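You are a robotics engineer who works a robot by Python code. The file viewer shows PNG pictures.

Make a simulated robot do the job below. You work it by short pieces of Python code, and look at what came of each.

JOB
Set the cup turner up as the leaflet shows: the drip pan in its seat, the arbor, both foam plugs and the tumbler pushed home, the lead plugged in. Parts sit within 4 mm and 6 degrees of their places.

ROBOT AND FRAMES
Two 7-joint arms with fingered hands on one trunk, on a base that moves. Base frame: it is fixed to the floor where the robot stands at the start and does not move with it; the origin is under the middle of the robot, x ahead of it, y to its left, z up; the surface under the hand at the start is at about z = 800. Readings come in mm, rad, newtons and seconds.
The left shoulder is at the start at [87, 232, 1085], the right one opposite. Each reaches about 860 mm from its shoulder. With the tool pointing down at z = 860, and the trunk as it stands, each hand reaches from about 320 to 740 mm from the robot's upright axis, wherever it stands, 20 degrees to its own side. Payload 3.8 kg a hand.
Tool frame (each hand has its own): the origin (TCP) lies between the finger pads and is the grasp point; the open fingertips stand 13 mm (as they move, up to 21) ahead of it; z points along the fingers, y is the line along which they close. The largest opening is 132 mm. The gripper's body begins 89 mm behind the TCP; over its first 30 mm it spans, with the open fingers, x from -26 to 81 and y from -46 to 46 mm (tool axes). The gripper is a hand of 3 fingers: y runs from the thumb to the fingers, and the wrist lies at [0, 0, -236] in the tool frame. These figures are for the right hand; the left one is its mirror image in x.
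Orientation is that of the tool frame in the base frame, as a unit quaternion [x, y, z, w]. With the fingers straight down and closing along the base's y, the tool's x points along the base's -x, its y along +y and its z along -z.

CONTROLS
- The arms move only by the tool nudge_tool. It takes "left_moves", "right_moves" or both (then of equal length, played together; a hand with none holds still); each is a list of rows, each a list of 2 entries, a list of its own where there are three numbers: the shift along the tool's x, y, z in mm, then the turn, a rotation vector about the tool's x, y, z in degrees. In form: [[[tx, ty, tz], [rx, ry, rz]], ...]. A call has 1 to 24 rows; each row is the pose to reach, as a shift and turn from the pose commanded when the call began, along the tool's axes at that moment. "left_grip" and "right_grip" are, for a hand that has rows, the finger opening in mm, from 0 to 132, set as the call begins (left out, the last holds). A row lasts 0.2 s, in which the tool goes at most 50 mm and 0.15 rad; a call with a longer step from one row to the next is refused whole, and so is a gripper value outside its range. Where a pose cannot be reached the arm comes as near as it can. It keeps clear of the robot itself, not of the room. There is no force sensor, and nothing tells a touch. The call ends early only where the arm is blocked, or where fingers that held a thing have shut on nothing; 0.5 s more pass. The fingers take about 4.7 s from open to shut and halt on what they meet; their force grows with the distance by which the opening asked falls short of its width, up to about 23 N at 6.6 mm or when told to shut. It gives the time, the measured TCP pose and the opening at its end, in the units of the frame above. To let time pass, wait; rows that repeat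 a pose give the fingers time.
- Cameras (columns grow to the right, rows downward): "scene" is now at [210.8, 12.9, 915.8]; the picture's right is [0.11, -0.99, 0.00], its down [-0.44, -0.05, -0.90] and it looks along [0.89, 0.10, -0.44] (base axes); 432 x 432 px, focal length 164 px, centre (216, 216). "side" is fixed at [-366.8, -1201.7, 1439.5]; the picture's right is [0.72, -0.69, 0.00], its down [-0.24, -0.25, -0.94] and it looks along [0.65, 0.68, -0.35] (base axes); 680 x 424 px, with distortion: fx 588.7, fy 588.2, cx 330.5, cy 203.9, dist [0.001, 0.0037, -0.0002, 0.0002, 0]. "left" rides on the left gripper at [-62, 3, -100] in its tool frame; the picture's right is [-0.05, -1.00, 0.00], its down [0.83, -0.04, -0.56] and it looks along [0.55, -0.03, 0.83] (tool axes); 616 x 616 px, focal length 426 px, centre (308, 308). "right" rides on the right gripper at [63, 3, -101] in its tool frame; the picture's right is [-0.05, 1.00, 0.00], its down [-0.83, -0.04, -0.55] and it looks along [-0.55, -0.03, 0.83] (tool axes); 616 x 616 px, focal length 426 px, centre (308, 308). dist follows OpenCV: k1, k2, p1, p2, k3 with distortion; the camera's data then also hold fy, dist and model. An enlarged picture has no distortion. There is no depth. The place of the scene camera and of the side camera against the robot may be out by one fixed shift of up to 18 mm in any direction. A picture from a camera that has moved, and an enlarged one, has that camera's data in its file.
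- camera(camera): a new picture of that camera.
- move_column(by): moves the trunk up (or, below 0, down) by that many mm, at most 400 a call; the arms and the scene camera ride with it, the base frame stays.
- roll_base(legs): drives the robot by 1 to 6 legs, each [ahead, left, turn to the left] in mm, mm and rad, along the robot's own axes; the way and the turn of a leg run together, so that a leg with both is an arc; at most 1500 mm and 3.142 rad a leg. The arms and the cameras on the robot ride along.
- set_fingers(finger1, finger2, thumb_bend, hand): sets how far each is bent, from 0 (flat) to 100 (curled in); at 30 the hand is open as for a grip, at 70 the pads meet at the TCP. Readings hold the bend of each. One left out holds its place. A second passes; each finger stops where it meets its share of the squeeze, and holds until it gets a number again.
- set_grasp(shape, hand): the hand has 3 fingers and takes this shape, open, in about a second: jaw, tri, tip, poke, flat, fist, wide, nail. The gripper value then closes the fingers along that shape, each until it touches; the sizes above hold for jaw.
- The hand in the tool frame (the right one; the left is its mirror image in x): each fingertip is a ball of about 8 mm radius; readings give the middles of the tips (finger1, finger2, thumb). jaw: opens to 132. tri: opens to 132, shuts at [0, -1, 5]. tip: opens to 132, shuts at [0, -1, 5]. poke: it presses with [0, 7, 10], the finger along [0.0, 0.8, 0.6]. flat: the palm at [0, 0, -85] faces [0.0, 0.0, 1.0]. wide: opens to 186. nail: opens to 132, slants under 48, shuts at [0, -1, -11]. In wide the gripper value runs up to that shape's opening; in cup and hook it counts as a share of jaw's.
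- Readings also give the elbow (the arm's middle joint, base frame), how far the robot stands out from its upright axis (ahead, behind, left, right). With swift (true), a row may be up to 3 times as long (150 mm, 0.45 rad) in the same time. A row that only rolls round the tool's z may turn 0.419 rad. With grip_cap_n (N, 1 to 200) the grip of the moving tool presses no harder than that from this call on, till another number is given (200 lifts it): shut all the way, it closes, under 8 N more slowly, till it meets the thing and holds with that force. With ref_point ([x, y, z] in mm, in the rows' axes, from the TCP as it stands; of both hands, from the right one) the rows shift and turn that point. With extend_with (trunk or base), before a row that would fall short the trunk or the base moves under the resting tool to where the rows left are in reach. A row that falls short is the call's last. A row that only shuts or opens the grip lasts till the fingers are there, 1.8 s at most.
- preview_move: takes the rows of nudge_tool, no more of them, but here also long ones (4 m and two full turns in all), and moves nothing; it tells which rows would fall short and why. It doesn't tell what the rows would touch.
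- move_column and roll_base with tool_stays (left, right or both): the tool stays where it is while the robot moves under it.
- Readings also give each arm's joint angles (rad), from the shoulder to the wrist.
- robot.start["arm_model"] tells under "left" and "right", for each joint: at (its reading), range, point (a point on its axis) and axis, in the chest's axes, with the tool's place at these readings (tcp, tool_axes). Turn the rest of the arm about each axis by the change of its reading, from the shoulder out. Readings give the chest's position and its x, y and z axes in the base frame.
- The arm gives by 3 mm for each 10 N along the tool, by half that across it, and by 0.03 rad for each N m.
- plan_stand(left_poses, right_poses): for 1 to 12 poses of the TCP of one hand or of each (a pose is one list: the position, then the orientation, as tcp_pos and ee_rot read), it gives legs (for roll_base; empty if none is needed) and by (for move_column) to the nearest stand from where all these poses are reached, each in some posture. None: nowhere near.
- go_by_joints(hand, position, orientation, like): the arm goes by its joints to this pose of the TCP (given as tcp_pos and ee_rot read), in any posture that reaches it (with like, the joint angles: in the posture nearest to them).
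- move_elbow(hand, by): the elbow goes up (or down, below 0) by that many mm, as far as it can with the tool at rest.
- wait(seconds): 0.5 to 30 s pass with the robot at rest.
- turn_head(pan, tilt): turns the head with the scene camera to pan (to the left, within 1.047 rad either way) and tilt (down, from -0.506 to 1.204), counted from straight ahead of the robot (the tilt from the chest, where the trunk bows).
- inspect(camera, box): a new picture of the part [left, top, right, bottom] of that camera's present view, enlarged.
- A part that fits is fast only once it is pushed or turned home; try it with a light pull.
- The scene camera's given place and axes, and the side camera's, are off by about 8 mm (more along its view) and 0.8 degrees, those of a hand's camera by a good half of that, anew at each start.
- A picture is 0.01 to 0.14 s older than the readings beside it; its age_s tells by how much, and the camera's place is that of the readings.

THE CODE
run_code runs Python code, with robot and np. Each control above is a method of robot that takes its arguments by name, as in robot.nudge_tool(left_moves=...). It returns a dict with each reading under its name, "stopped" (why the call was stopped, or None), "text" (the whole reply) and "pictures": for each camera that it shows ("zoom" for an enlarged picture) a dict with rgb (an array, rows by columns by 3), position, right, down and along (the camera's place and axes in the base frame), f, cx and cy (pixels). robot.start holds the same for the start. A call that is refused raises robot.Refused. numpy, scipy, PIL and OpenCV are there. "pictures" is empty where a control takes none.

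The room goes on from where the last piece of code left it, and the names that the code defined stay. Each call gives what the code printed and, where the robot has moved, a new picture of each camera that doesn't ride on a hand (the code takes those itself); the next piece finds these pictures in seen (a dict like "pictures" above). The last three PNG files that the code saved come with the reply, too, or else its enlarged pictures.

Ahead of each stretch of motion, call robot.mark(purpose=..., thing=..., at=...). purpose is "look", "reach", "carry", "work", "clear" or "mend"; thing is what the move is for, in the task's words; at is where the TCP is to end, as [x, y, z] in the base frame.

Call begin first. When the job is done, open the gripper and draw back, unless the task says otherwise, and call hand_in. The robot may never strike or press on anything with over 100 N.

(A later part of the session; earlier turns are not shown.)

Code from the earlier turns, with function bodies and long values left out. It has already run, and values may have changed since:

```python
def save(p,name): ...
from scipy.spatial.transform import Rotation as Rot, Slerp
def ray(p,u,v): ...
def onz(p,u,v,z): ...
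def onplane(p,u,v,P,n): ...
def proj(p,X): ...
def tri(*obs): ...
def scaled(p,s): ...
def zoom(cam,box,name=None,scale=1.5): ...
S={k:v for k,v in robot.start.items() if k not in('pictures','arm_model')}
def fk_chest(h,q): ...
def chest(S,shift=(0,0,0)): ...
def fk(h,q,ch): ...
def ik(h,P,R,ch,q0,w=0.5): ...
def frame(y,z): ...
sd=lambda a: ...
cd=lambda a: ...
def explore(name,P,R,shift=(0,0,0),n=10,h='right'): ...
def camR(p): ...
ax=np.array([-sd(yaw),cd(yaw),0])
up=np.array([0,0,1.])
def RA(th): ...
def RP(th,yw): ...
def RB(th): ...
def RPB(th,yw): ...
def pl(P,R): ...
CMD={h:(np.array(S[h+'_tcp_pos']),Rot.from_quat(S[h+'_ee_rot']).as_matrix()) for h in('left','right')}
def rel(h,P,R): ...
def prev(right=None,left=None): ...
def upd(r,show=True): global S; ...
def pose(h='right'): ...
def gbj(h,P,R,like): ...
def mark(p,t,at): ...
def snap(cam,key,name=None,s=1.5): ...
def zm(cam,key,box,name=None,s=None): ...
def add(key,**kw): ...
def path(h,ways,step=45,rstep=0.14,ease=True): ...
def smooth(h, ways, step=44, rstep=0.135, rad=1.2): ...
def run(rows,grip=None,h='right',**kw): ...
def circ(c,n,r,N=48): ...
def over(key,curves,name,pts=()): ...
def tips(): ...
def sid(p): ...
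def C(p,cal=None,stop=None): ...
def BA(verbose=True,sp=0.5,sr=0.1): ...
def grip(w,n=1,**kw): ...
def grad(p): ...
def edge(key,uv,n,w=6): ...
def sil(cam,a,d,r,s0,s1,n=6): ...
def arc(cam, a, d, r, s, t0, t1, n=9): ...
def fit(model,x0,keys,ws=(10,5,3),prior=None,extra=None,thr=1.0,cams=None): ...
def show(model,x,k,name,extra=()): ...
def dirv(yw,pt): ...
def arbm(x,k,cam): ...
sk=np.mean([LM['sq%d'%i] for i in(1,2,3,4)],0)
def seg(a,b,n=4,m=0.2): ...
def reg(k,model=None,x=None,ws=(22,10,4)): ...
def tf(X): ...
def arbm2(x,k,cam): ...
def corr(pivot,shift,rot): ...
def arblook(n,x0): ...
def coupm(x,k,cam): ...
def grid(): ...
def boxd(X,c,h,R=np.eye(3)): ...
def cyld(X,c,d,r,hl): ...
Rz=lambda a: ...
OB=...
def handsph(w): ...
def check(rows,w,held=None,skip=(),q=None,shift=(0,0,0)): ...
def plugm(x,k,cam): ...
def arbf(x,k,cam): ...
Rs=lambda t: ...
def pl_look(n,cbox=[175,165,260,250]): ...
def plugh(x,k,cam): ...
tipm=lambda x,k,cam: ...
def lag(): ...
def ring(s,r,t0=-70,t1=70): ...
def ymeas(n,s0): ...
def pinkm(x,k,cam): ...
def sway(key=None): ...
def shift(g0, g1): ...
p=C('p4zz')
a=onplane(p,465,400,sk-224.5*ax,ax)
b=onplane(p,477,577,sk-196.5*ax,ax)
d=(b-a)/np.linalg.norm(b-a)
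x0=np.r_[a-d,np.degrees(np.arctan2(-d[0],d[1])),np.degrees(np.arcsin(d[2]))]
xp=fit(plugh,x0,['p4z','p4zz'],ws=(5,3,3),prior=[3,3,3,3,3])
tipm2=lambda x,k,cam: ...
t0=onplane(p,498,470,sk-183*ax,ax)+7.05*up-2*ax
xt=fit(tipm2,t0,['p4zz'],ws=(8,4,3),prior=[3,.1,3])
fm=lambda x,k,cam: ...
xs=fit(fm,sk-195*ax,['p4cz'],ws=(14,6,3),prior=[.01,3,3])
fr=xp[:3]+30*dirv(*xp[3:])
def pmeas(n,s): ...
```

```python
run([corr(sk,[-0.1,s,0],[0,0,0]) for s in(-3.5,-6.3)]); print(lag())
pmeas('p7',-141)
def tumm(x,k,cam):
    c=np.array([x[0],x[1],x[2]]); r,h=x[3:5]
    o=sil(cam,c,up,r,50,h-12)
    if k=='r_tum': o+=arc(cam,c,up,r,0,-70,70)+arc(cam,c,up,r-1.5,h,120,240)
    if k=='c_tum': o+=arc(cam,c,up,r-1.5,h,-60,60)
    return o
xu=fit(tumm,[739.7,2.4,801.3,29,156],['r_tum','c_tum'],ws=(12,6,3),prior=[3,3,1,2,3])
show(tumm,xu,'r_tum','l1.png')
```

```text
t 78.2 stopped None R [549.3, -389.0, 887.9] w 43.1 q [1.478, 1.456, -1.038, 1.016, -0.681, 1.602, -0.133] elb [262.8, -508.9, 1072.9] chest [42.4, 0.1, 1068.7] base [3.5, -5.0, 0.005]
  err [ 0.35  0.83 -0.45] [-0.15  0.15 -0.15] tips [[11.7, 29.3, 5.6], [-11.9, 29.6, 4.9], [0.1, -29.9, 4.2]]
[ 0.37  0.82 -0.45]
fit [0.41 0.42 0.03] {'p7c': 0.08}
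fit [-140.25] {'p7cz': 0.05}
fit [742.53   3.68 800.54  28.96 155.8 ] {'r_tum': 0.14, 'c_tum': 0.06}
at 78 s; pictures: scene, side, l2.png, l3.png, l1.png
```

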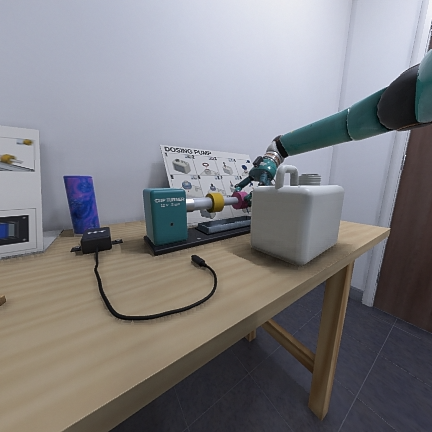

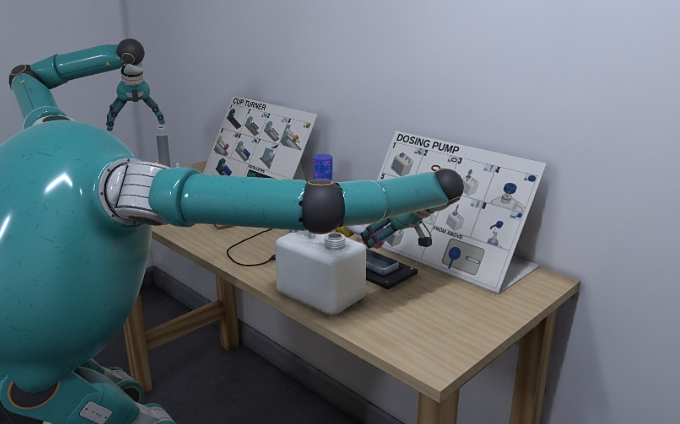

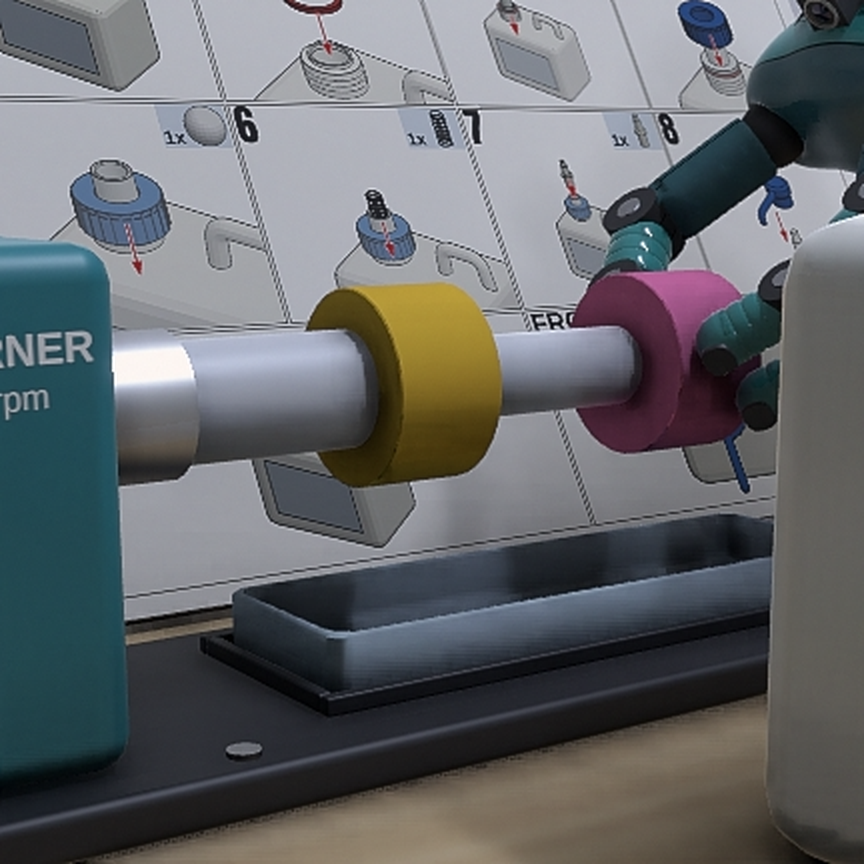

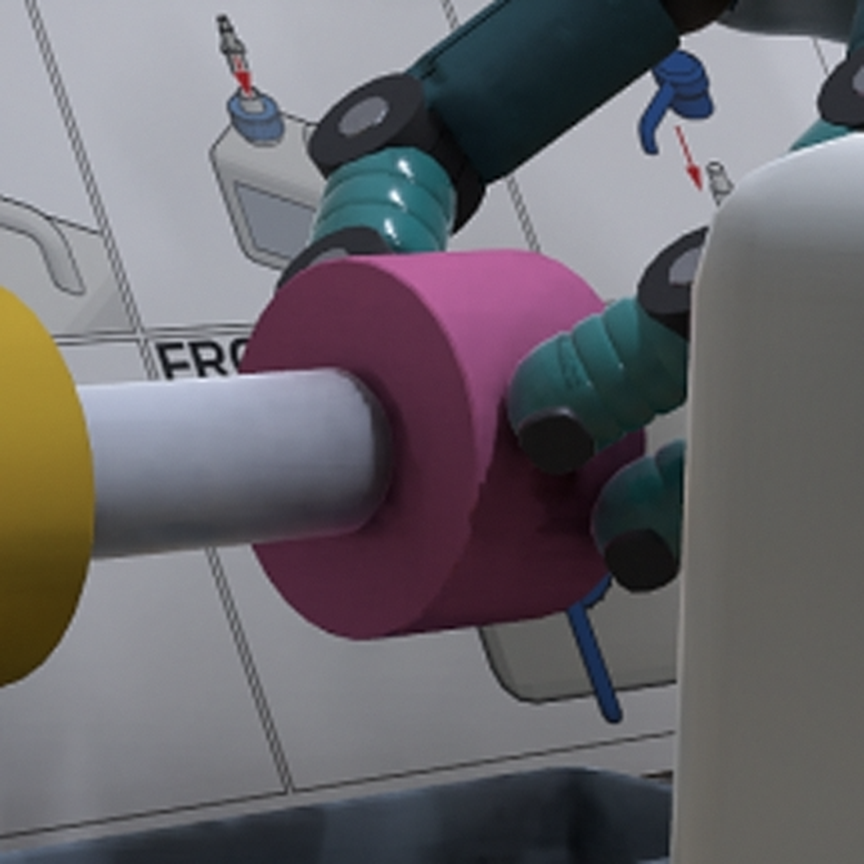

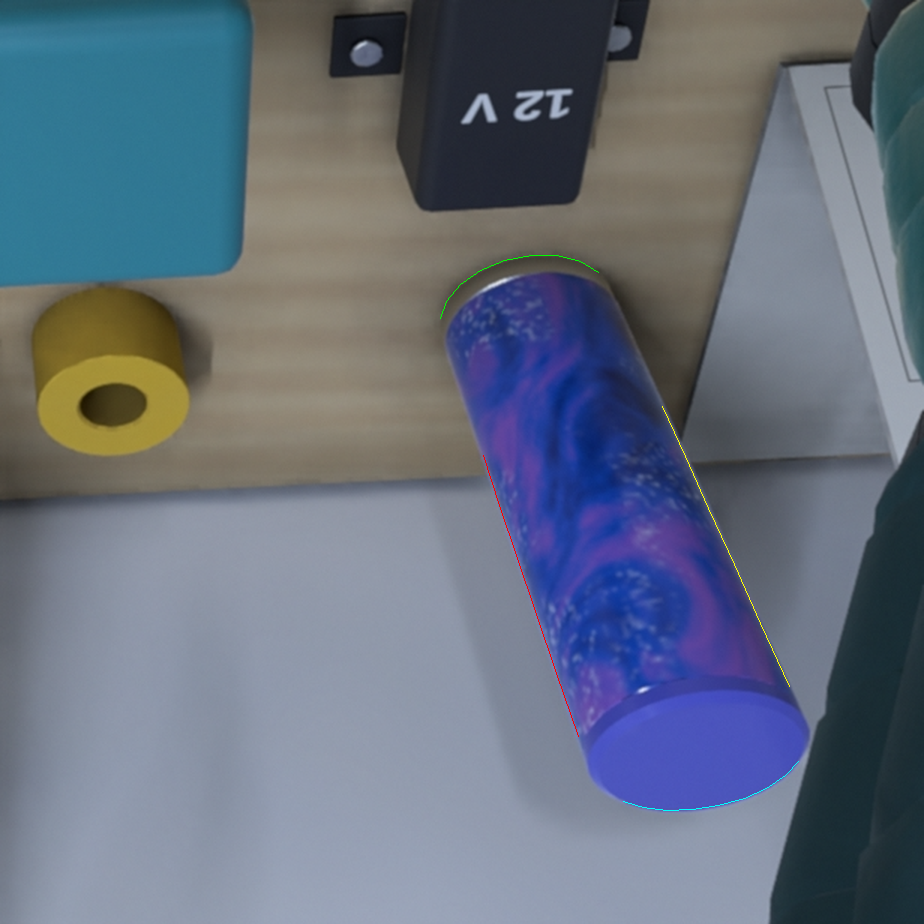

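```python
OB['plugs']=lambda X:np.minimum(cyld(X,sk-65*ax,ax,25.4,15),cyld(X,sk-155*ax,ax,25.4,15))
tc=np.array([741.8,3.3,887.])
print(onz(C('m2'),337,786,804), onz(C('r_tum'),781,65,804), onz(C('r_tum'),683,436,803))
for th in(60,70,80):
    for yw in(40,55,70):
        R=RPB(th,yw); print(th,yw,end=' '); check([(tc-4.6*R[:,2],R)],74,skip=['tum'],q=np.array([2.0,0.8,-1.5,1.3,-2.0,0.9,0.0]))
    print('place',end=' '); check([(sk-283*ax+4*up,RB(th))],56)
```

```text
[629.44  65.32 804.  ] [629.59  63.07 804.  ] [807.94  69.17 803.  ]
60 40 {'wall': (41, 0, 1), 'motor': (37, 0, 17), 'leafL': (11, 0, 9)} q [ 2.07  0.87 -1.75  1.43 -2.28  0.26 -0.54]
60 55 {'wall': (28, 0, 1), 'leafL': (25, 0, 9)} q [ 2.24  0.79 -2.15  1.22 -2.57 -0.27 -0.15]
60 70 {'wall': (19, 0, 1), 'leafR': (38, 0, 18), 'leafL': (40, 0, 8)} q [ 2.15  0.7  -2.13  0.87 -2.77 -0.72 -0.07]
place {} q [ 1.68  1.39 -1.18  0.6  -0.99  1.78 -0.35]
70 40 {'wall': (44, 0, 1), 'motor': (0, 0, 18), 'coup': (41, 0, 23), 'jugtop': (8, 0, 19), 'leafL': (12, 0, 9)} q [ 1.76  0.89 -1.39  1.47 -2.72  0.3  -0.41]
70 55 {'wall': (30, 0, 1), 'motor': (6, 0, 18), 'leafL': (26, 0, 9)} q [ 1.98  0.88 -1.79  1.26 -2.55 -0.21 -0.43]
70 70 {'wall': (20, 0, 1), 'motor': (38, 0, 23), 'leafR': (20, 0, 18), 'leafL': (40, 0, 8)} q [ 2.01  0.75 -1.94  0.89 -2.71 -0.71 -0.25]
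place {} q [ 1.67  1.48 -1.16  0.87 -1.12  1.67 -0.2 ]
80 40 {'motor': (-41, 0, 18), 'coup': (-5, 0, 23), 'arbor': (9, 0, 23), 'jug': (-41, 0, 19), 'jugtop': (-63, 0, 19), 'ps': (39, 0, 14), 'leafL': (12, 0, 9), 'plugs': (29, 0, 22)} q [ 1.43  0.78 -0.96  1.46 -2.86  0.27 -0.65]
80 55 {'wall': (32, 0, 1), 'motor': (-26, 0, 18), 'coup': (6, 0, 23), 'arbor': (9, 0, 23), 'jug': (28, 0, 21), 'jugtop': (-6, 0, 19), 'leafL': (26, 0, 9), 'plugs': (21, 0, 22)} q [ 1.73  0.88 -1.46  1.25 -2.56 -0.24 -0.66]
80 70 {'wall': (21, 0, 1), 'motor': (14, 0, 23), 'coup': (34, 0, 23), 'arbor': (32, 0, 22), 'jugtop': (13, 0, 19), 'leafR': (1, 0, 18), 'leafL': (40, 0, 8), 'plugs': (23, 0, 22)} q [ 1.87  0.74 -1.76  0.85 -2.64 -0.77 -0.42]
place {} q [ 1.69  1.52 -1.16  1.07 -1.27  1.61 -0.06]
at 78 s; pictures: none, as the robot has not moved
```

```python
for th in(42,47,52):
    for yw in(45,52,60):
        R=RPB(th,yw); print(th,yw,end=' '); check([(tc+5*up-4.6*R[:,2],R)],72,skip=['tum'],q=np.array([2.0,0.8,-1.5,1.3,-1.6,0.9,-0.6]))
    for ln in(15,25):
        R=Rot.from_rotvec(-ln*ax,degrees=True).as_matrix()@RB(th)
        print('place',ln,end=' '); check([(sk-286*ax-4.6*R[:,2],R)],56)
```

```text
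42 45 {'wall': (33, 0, 1), 'leafL': (13, 0, 9)} q [ 1.98  0.76 -1.38  1.15 -1.53  0.78 -1.52]
42 52 {'wall': (28, 0, 1), 'leafL': (20, 0, 9)} q [ 1.93  0.74 -1.28  1.07 -1.44  0.84 -1.78]
42 60 {'wall': (23, 0, 1), 'jugtop': (34, 0, 19), 'leafL': (28, 0, 9)} q [ 1.9   0.69 -1.17  0.93 -1.34  0.94 -2.06]
place 15 ik 0 2.1035519518798607
{'jugtop': (41, 0, 19)} q [ 1.6   1.27 -1.18  0.19 -0.65  1.91 -0.74]
place 25 {} q [ 1.33  1.46 -0.92  0.61 -0.57  1.67 -0.74]
47 45 {'wall': (34, 0, 1), 'leafL': (14, 0, 9)} q [ 1.95  0.81 -1.39  1.23 -1.58  0.66 -1.46]
47 52 {'wall': (29, 0, 1), 'jugtop': (35, 0, 19), 'leafL': (21, 0, 9)} q [ 1.89  0.78 -1.26  1.14 -1.46  0.74 -1.76]
47 60 {'wall': (23, 0, 1), 'jugtop': (23, 0, 19), 'leafL': (29, 0, 9)} q [ 1.85  0.73 -1.16  1.01 -1.31  0.85 -2.08]
place 15 {} q [ 1.47  1.44 -1.02  0.57 -0.72  1.72 -0.59]
place 25 {} q [ 1.28  1.56 -0.94  0.81 -0.56  1.52 -0.69]
52 45 {'wall': (35, 0, 1), 'leafL': (15, 0, 9)} q [ 1.93  0.85 -1.42  1.3  -1.65  0.53 -1.39]
52 52 {'wall': (30, 0, 1), 'jugtop': (24, 0, 19), 'leafL': (21, 0, 9)} q [ 1.84  0.81 -1.24  1.21 -1.47  0.64 -1.76]
52 60 {'wall': (24, 0, 1), 'jugtop': (4, 0, 19), 'leafL': (29, 0, 9)} q [ 1.78  0.75 -1.08  1.07 -1.34  0.78 -2.1 ]
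place 15 {} q [ 1.44  1.52 -1.02  0.76 -0.74  1.6  -0.52]
place 25 {} q [ 1.27  1.64 -0.97  0.96 -0.58  1.39 -0.64]
at 78 s; pictures: none, as the robot has not moved
```

```python
Rt=RPB(48,50); et=np.cross(up,Rt[:,1]); tc=np.array([741.8,3.3,890.]); Pt=tc-Rt@np.array([0,-0.8,4.6])
Pc,Rc=CMD['right']; sl=Slerp([0,1],Rot.from_matrix([Rc,Rt]))
way=[(Pc+85*up,Rs(0.03)),([600,-200,990],Rs(0.6)),(Pt-100*et+60*up,Rs(0.97)),(Pt-48*et+18*up,Rt)]
rows=smooth('right',way,rad=1.0); print(len(rows)); q=check(rows[1:],76); check([(Pt,Rt)],72,q=q); prev(rows+[(Pt,Rt)])
mark('clear','pink foam plug',Pc+85*up)
run([corr(sk,[0.2,1.2,0.0],[0,0,0])]*3,grip=76)
rows=smooth('right',way,rad=1.0)
if S['right_gripper_width']>60:
    mark('reach','tumbler',Pt)
    run(rows)
    snap('right','u1','l1.png'); zm('scene','u1c',[30,120,190,280],'l2.png'); zm('side','u1s',[280,125,430,255],'l3.png')
```

```text
24
{'motor': (32, 14, 4), 'arbor': (41, 0, 0), 'jug': (31, 0, 2), 'jugtop': (9, 22, 19), 'tum': (21, 22, 0), 'plugs': (22, 0, 0)} q [ 1.72  0.91 -1.01  1.4  -1.69  0.86 -1.6 ]
{'wall': (30, 0, 1), 'jugtop': (1, 0, 19), 'tum': (3, 0, 8), 'leafL': (19, 0, 9)} q [ 1.76  0.74 -1.03  1.18 -1.69  0.83 -1.69]
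refused the rows must be a list of 1 to 24 entries
t 79.2 stopped None R [549.3, -388.7, 888.7] w 69.9 q [1.477, 1.459, -1.038, 1.021, -0.681, 1.597, -0.129] elb [261.2, -511.3, 1071.4] chest [42.4, -0.2, 1068.7] base [3.5, -5.1, 0.005]
  err [ 0.18 -0.08  0.35] [-0.15  0.15 -0.15] tips [[12.3, 42.9, 5.7], [-11.6, 42.7, 5.9], [0.4, -44.0, 4.0]]
t 84.4 stopped None R [709.4, -37.5, 909.2] w 74.7 q [1.717, 0.901, -1.007, 1.4, -1.695, 0.853, -1.599] elb [377.3, -374.9, 1035.1] chest [41.9, 0.2, 1069.5] base [3.5, -5.1, 0.005]
  err [ 0.04 -0.9  -1.88] [ 0.17  0.04 -0.07] tips [[11.6, 46.5, 5.4], [-12.9, 45.7, 5.3], [-0.4, -46.0, 4.1]]
at 84 s; pictures: scene, side, l1.png, l2.png, l3.png
```

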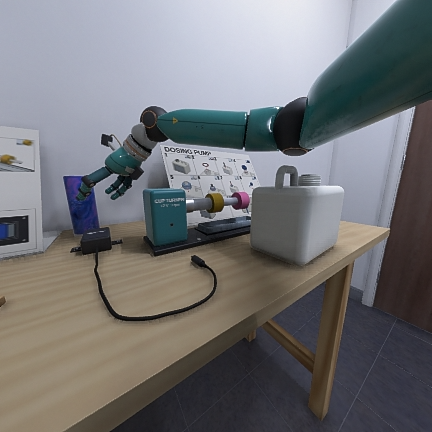

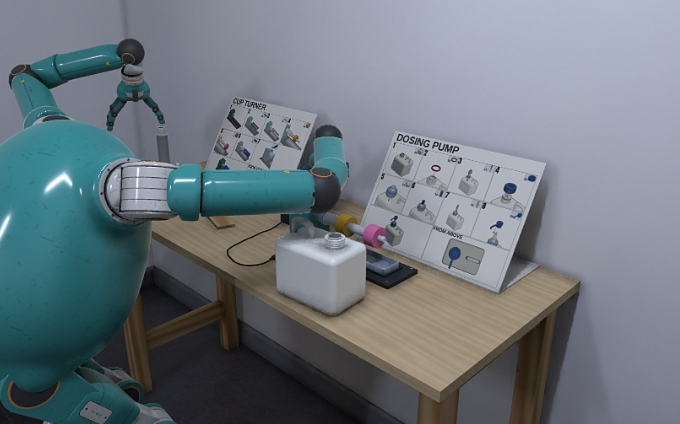

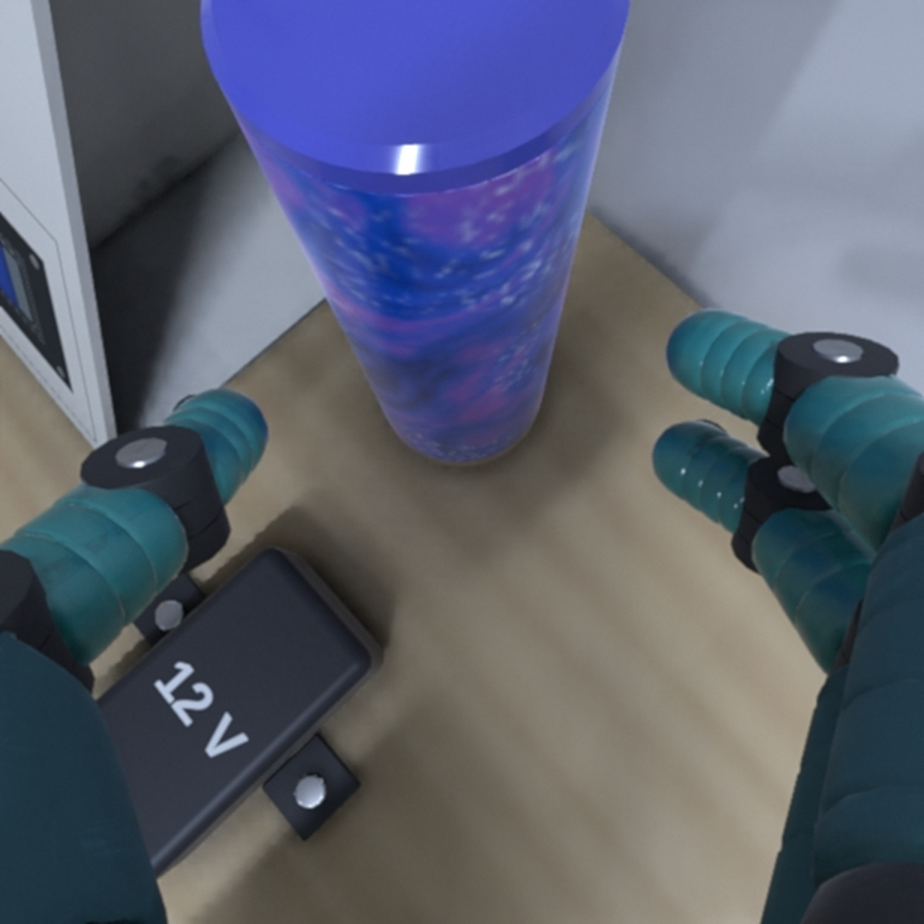

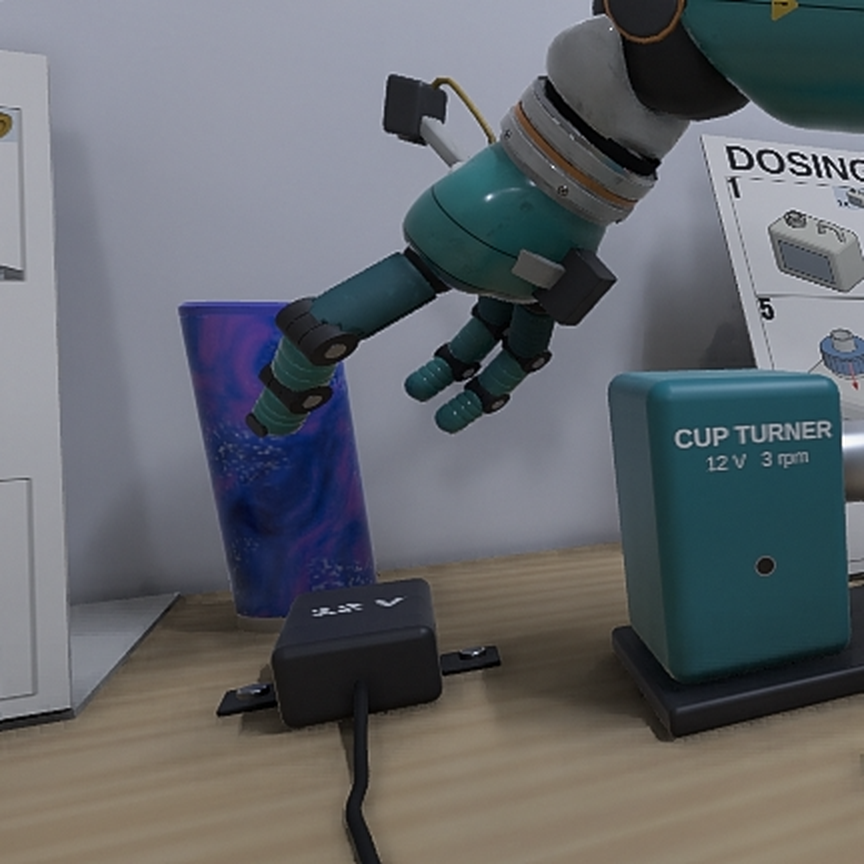

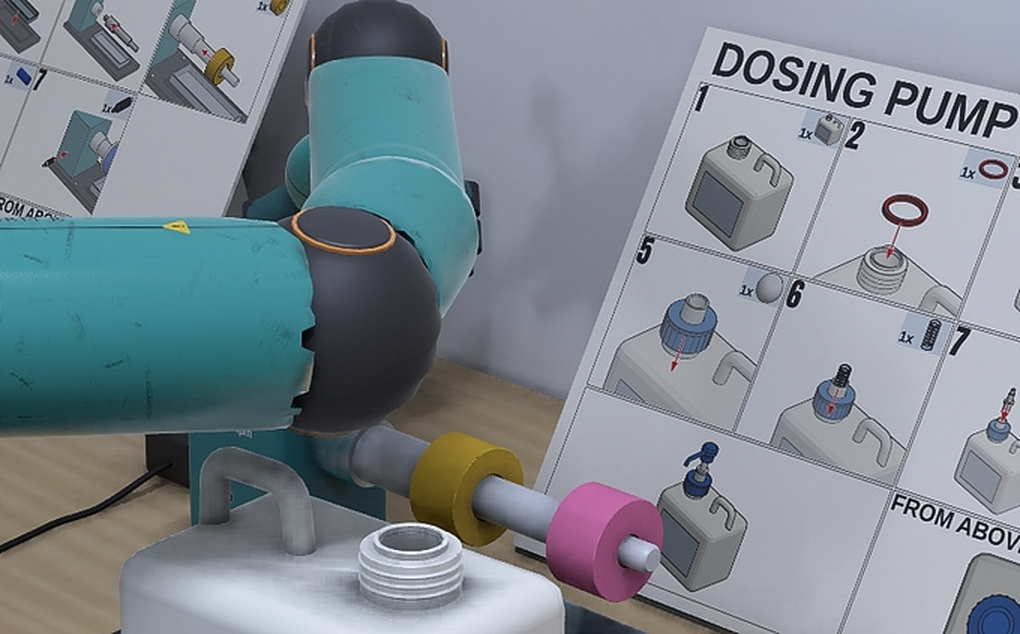

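```python
def tumh(x,k,cam):
    c=np.array(x[:3]); return sil(cam,c,up,28.96,20,140,9)+arc(cam,c,up,28.96,0,-50,50)
xu2=fit(tumh,xu[:3],['u1'],ws=(24,12,5,3),prior=[4,4,.5]); show(tumh,xu2,'u1','l1.png')
upd(robot.move_elbow(hand='right',by=28))
snap('right','u2'); xu3=fit(tumh,xu2,['u2'],ws=(24,12,5,3),prior=[4,4,.5]); print(lag())
tc=np.r_[(xu2[:2]+xu3[:2])/2,890.]; Pt=tc-Rt@np.array([0,-0.8,4.6])-1.0*et+0.5*up
rows=smooth('right',[(Pt,Rt)],step=16,rad=0.7); check(rows,72)
run(rows,grip=70)
snap('right','u3','l2.png'); zm('scene','u3c',[30,120,190,280],'l3.png');
```

```text
fit [738.02   3.65 809.62] {'u1': 0.2}
t 85.1 stopped None R [709.9, -37.9, 910.1] w 74.7 q [1.824, 0.949, -1.194, 1.405, -1.587, 0.745, -1.588] elb [378.0, -377.4, 1065.8] chest [42.1, 0.1, 1068.7] base [3.5, -5.1, 0.005]
fit [738.36   3.13 810.99] {'u2': 0.16}
[ 0.5  -1.31 -0.98]
{'wall': (34, 4, 1), 'jugtop': (25, 4, 19), 'tum': (4, 4, 0), 'leafL': (20, 4, 9)} q [ 1.84  0.79 -1.2   1.21 -1.57  0.74 -1.66]
t 86.5 stopped None R [736.6, -0.9, 892.1] w 69.2 q [1.838, 0.792, -1.199, 1.21, -1.581, 0.74, -1.655] elb [396.5, -331.5, 1051.1] chest [42.2, 0.1, 1068.6] base [3.5, -5.1, 0.005]
  err [ 0.63 -0.39 -1.48] [ 0.01  0.13 -0.13] tips [[12.4, 43.0, 5.4], [-11.9, 42.2, 4.8], [-0.6, -44.0, 4.0]]
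at 87 s; pictures: scene, side, l1.png, l2.png, l3.png
```

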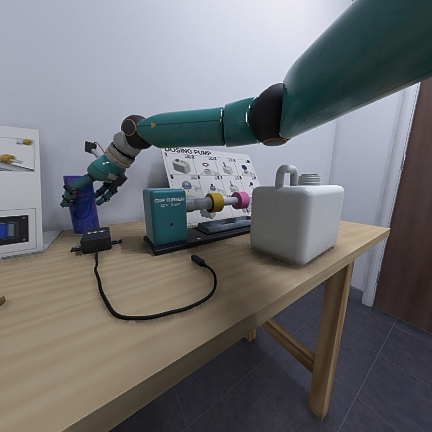

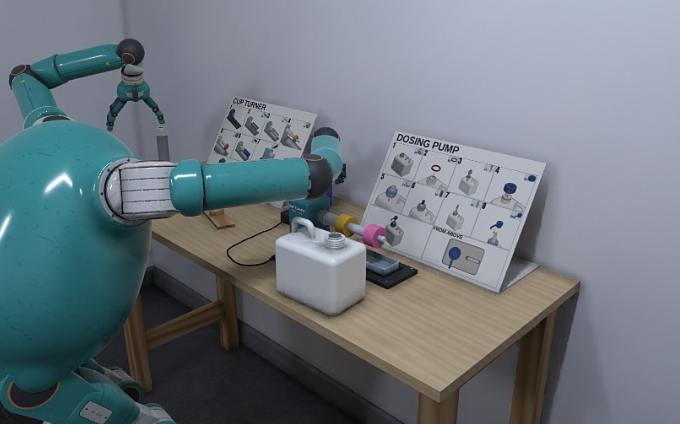

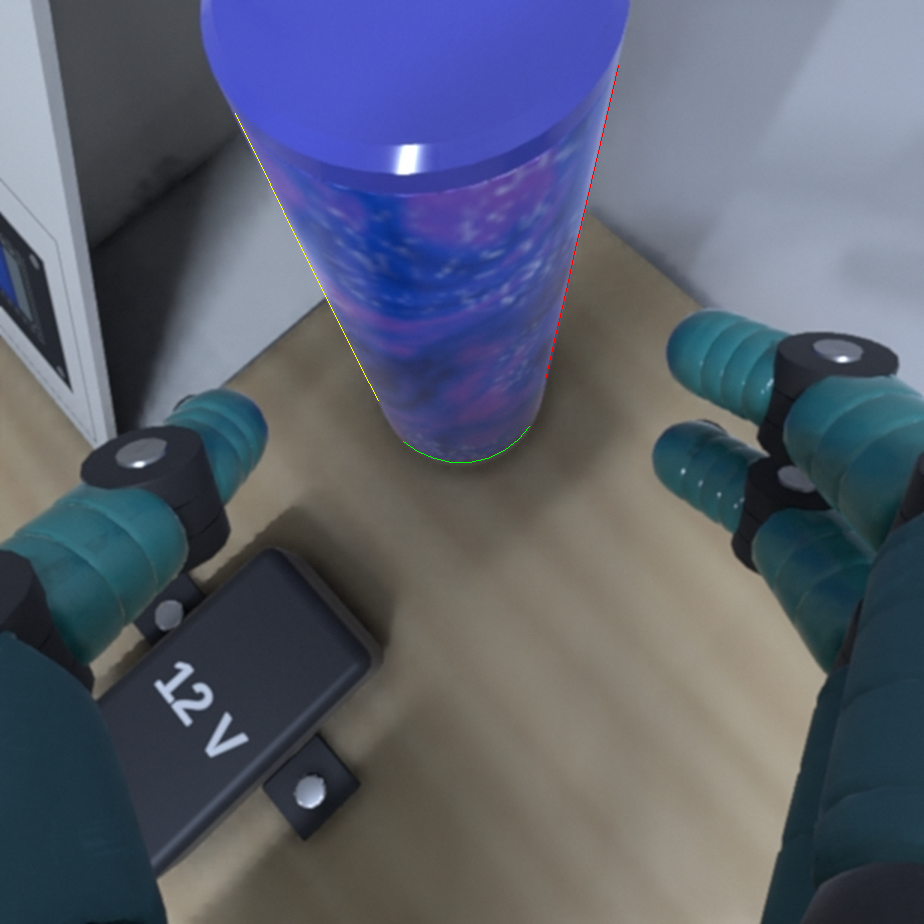

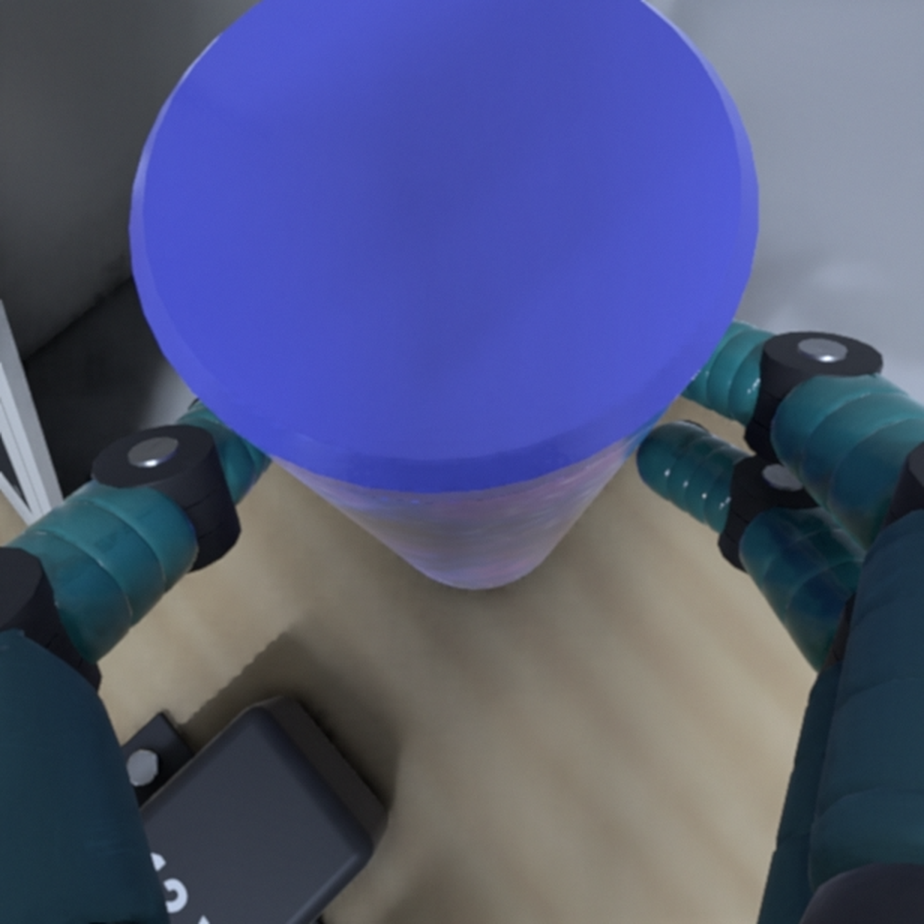

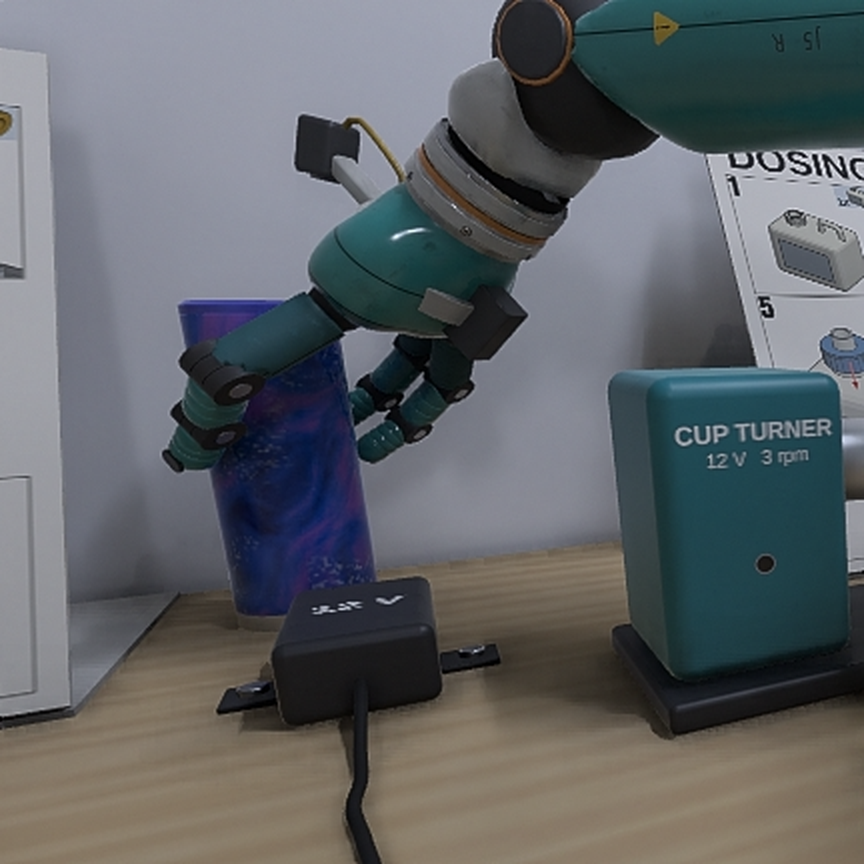

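```python
TR=28.96
def tumv(x,k,cam):
    c=np.array(x[:3]); return sil(cam,c,up,TR,-130,-25,7)+arc(cam,c,up,TR,-2.3,55,125,8)+arc(cam,c,up,TR,-2.3,-125,-55,8)+arc(cam,c,up,TR,-147,-28,28,6)
xv=fit(tumv,[738.3,3.2,956.5],['u3'],ws=(30,14,6,3),prior=[4,4,4]); show(tumv,xv,'u3','l1.png')
T=tips(); off=((T[0]+T[1])/4+T[2]/2-xv)@np.stack([Rt[:,1],et,up],1); print(off)
```

```text
fit [739.     1.78 958.69] {'u3': 0.1}
[ -0.82  -0.33 -69.77]
at 87 s; pictures: l1.png
```

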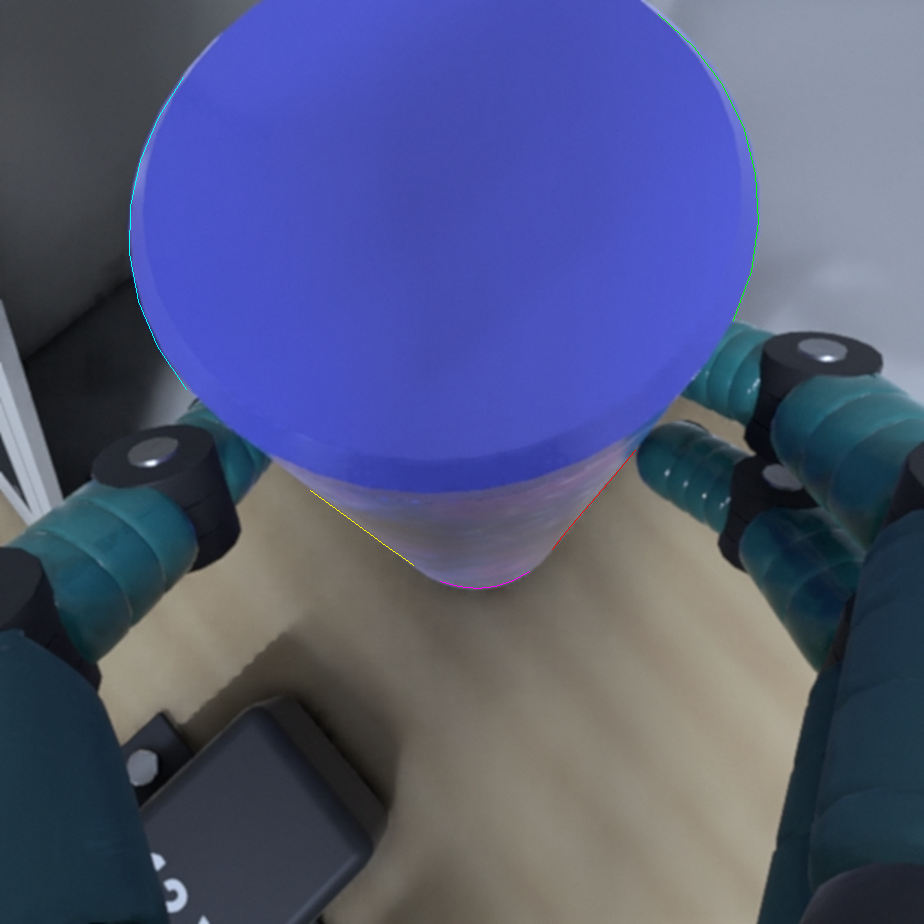

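```python
grip(0)
snap('right','u4','l1.png')
def tumg(x,k,cam):  # x: mouth centre, axis tilt about two base directions of D0
    d=D0+np.radians(x[3])*D1+np.radians(x[4])*D2; d=d/np.linalg.norm(d); c=np.array(x[:3])-156*d
    return sil(cam,c,d,TR,40,130,7)+arc(cam,c,d,TR,2.3,55,125,8)+arc(cam,c,d,TR,2.3,-125,-55,8)+arc(cam,c,d,TR,147,-24,24,6)
D0,D1,D2=-up,et,Rt[:,1]
xg=fit(tumg,np.r_[xv-156*up,0,0],['u4'],ws=(30,14,6,3),prior=[4,4,4,3,3]); show(tumg,xg,'u4','l1.png')
th=48+xg[3]; print(th)
dt=np.array([-sd(48),0,cd(48)]); heldT=np.array([list(np.array([0,0,4.6])+s*dt)+[34] for s in np.linspace(-52,70,7)])
Rtp=Rot.from_rotvec(-20*ax,degrees=True).as_matrix()@RB(th)
Ppre=sk-(88+197)*ax-Rtp@np.array([0,-0.8,4.6])
Pc,Rc=CMD['right']; sl=Slerp([0,1],Rot.from_matrix([Rc,Rtp]))
way=[(Pc+[-12,-14,60],Rs(0.03)),([650,-110,1025],Rs(0.3)),([560,-330,1010],Rs(0.75)),(Ppre+5*ax+80*up,Rs(0.97)),(Ppre-4*ax+35*up,Rtp),(Ppre,Rtp)]
rows=smooth('right',way,rad=1.0,step=43,rstep=0.125); print(len(rows)); check(rows[1:],52,heldT,skip=['tum']); prev(rows[-24:])
for P,R in rows[-8:]: print(tf(P+R@(np.array([0,0,4.6])+88*dt)))
```

```text
t 88.0 stopped None R [736.4, -1.0, 891.8] w 51.5 q [1.838, 0.792, -1.199, 1.211, -1.581, 0.738, -1.653] elb [396.3, -332.3, 1051.4] chest [42.2, 0.1, 1068.6] base [3.5, -5.1, 0.005]
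  err [ 0.43 -0.49 -1.78] [ 0.01  0.13 -0.13] tips [[12.6, 34.0, 5.0], [-12.3, 33.1, 4.4], [0.8, -34.0, 4.0]]
fit [738.3    1.72 803.05   0.14  -0.3 ] {'u4': 0.04}
48.14062246550125
24
{'table': (22, 0, 25), 'motor': (8, 8, 25), 'coup': (40, 11, 25), 'arbor': (-5, 22, 25), 'pan': (21, 22, 25), 'base': (38, 22, 25), 'jugtop': (44, 0, 26), 'leafL': (38, 0, 9), 'plugs': (11, 22, 25)} q [ 1.49  1.56 -1.24  0.76 -0.51  1.55 -0.66]
every row is in reach
right fingertips at the last pose, as now bent (base frame): [[524.0, -519.0, 866.0], [519.0, -501.0, 881.0], [584.0, -509.0, 897.0]]
[-14.38 -38.65  92.95]
[-13.51 -75.12  90.07]
[ -11.08 -114.08   86.  ]
[  -8.23 -151.77   81.8 ]
[  -4.75 -183.76   68.39]
[  -1.83 -197.52   37.9 ]
[  -0.71 -198.11   10.05]
[  -0.68 -197.     -0.48]
at 88 s; pictures: scene, side, l1.png
```

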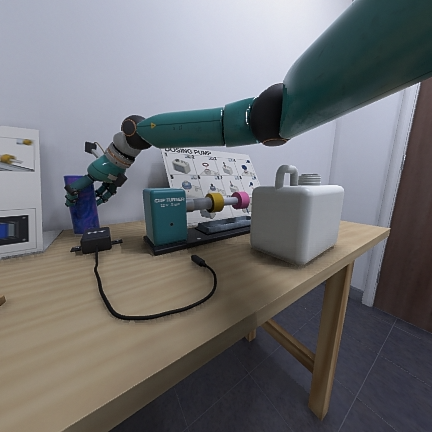

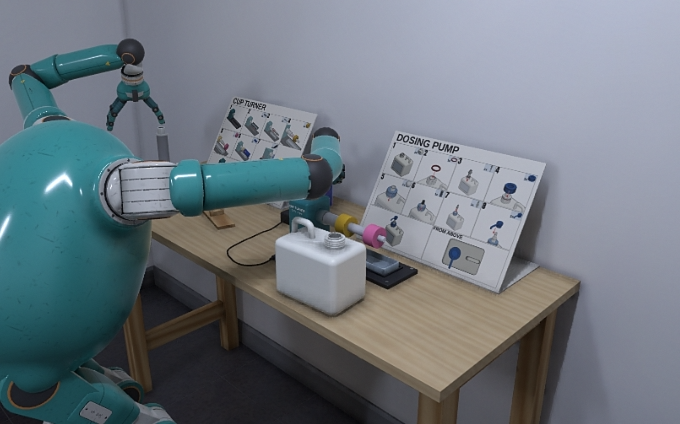

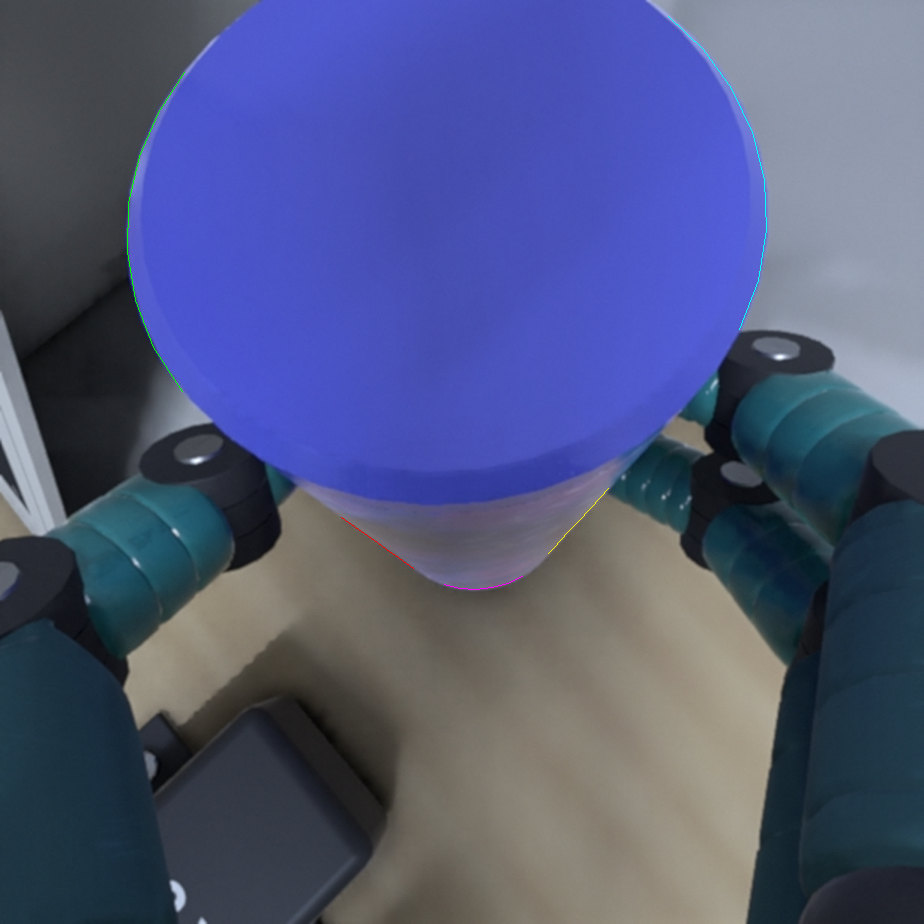

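```python
way=[(Pc+[-12,-14,70],Rs(0.04)),([655,-105,1040],Rs(0.3)),([560,-330,1015],Rs(0.75)),(Ppre+5*ax+85*up,Rs(0.97)),(Ppre-4*ax+35*up,Rtp),(Ppre,Rtp)]
rows=smooth('right',way,rad=1.0,step=44,rstep=0.13); print(len(rows)); check(rows[1:],52,heldT,skip=['tum'])
mark('carry','tumbler',Ppre)
run(rows)
del OB['tum']
def ulook(n,sb=[335,205,435,267]):
    snap('right',n,'l1.png'); zm('scene',n+'c',[175,165,260,250]); zm('scene',n+'cz',[218,178,262,222],'l2.png'); zm('side',n+'s',sb,'l3.png'); reg(n+'c',ws=(12,4))
ulook('u5')
```

```text
24
{'table': (23, 0, 25), 'motor': (21, 9, 25), 'arbor': (-5, 22, 25), 'pan': (21, 22, 25), 'base': (38, 22, 25), 'jugtop': (44, 0, 26), 'leafL': (36, 0, 9), 'plugs': (11, 22, 25)} q [ 1.49  1.56 -1.24  0.76 -0.51  1.54 -0.66]
t 93.3 stopped None R [551.2, -511.1, 888.7] w 51.5 q [1.454, 1.559, -1.176, 0.78, -0.538, 1.543, -0.649] elb [238.1, -524.3, 1084.0] chest [42.1, 0.1, 1070.5] base [3.5, -5.1, 0.005]
  err [-0.44  1.74  0.26] [-0.21 -0.13 -0.02] tips [[12.6, 34.0, 5.0], [-12.3, 33.1, 4.4], [0.5, -34.5, 3.1]]
fit [0.53 0.32 0.02] {'u5c': 0.1}
at 93 s; pictures: scene, side, l1.png, l2.png, l3.png
```

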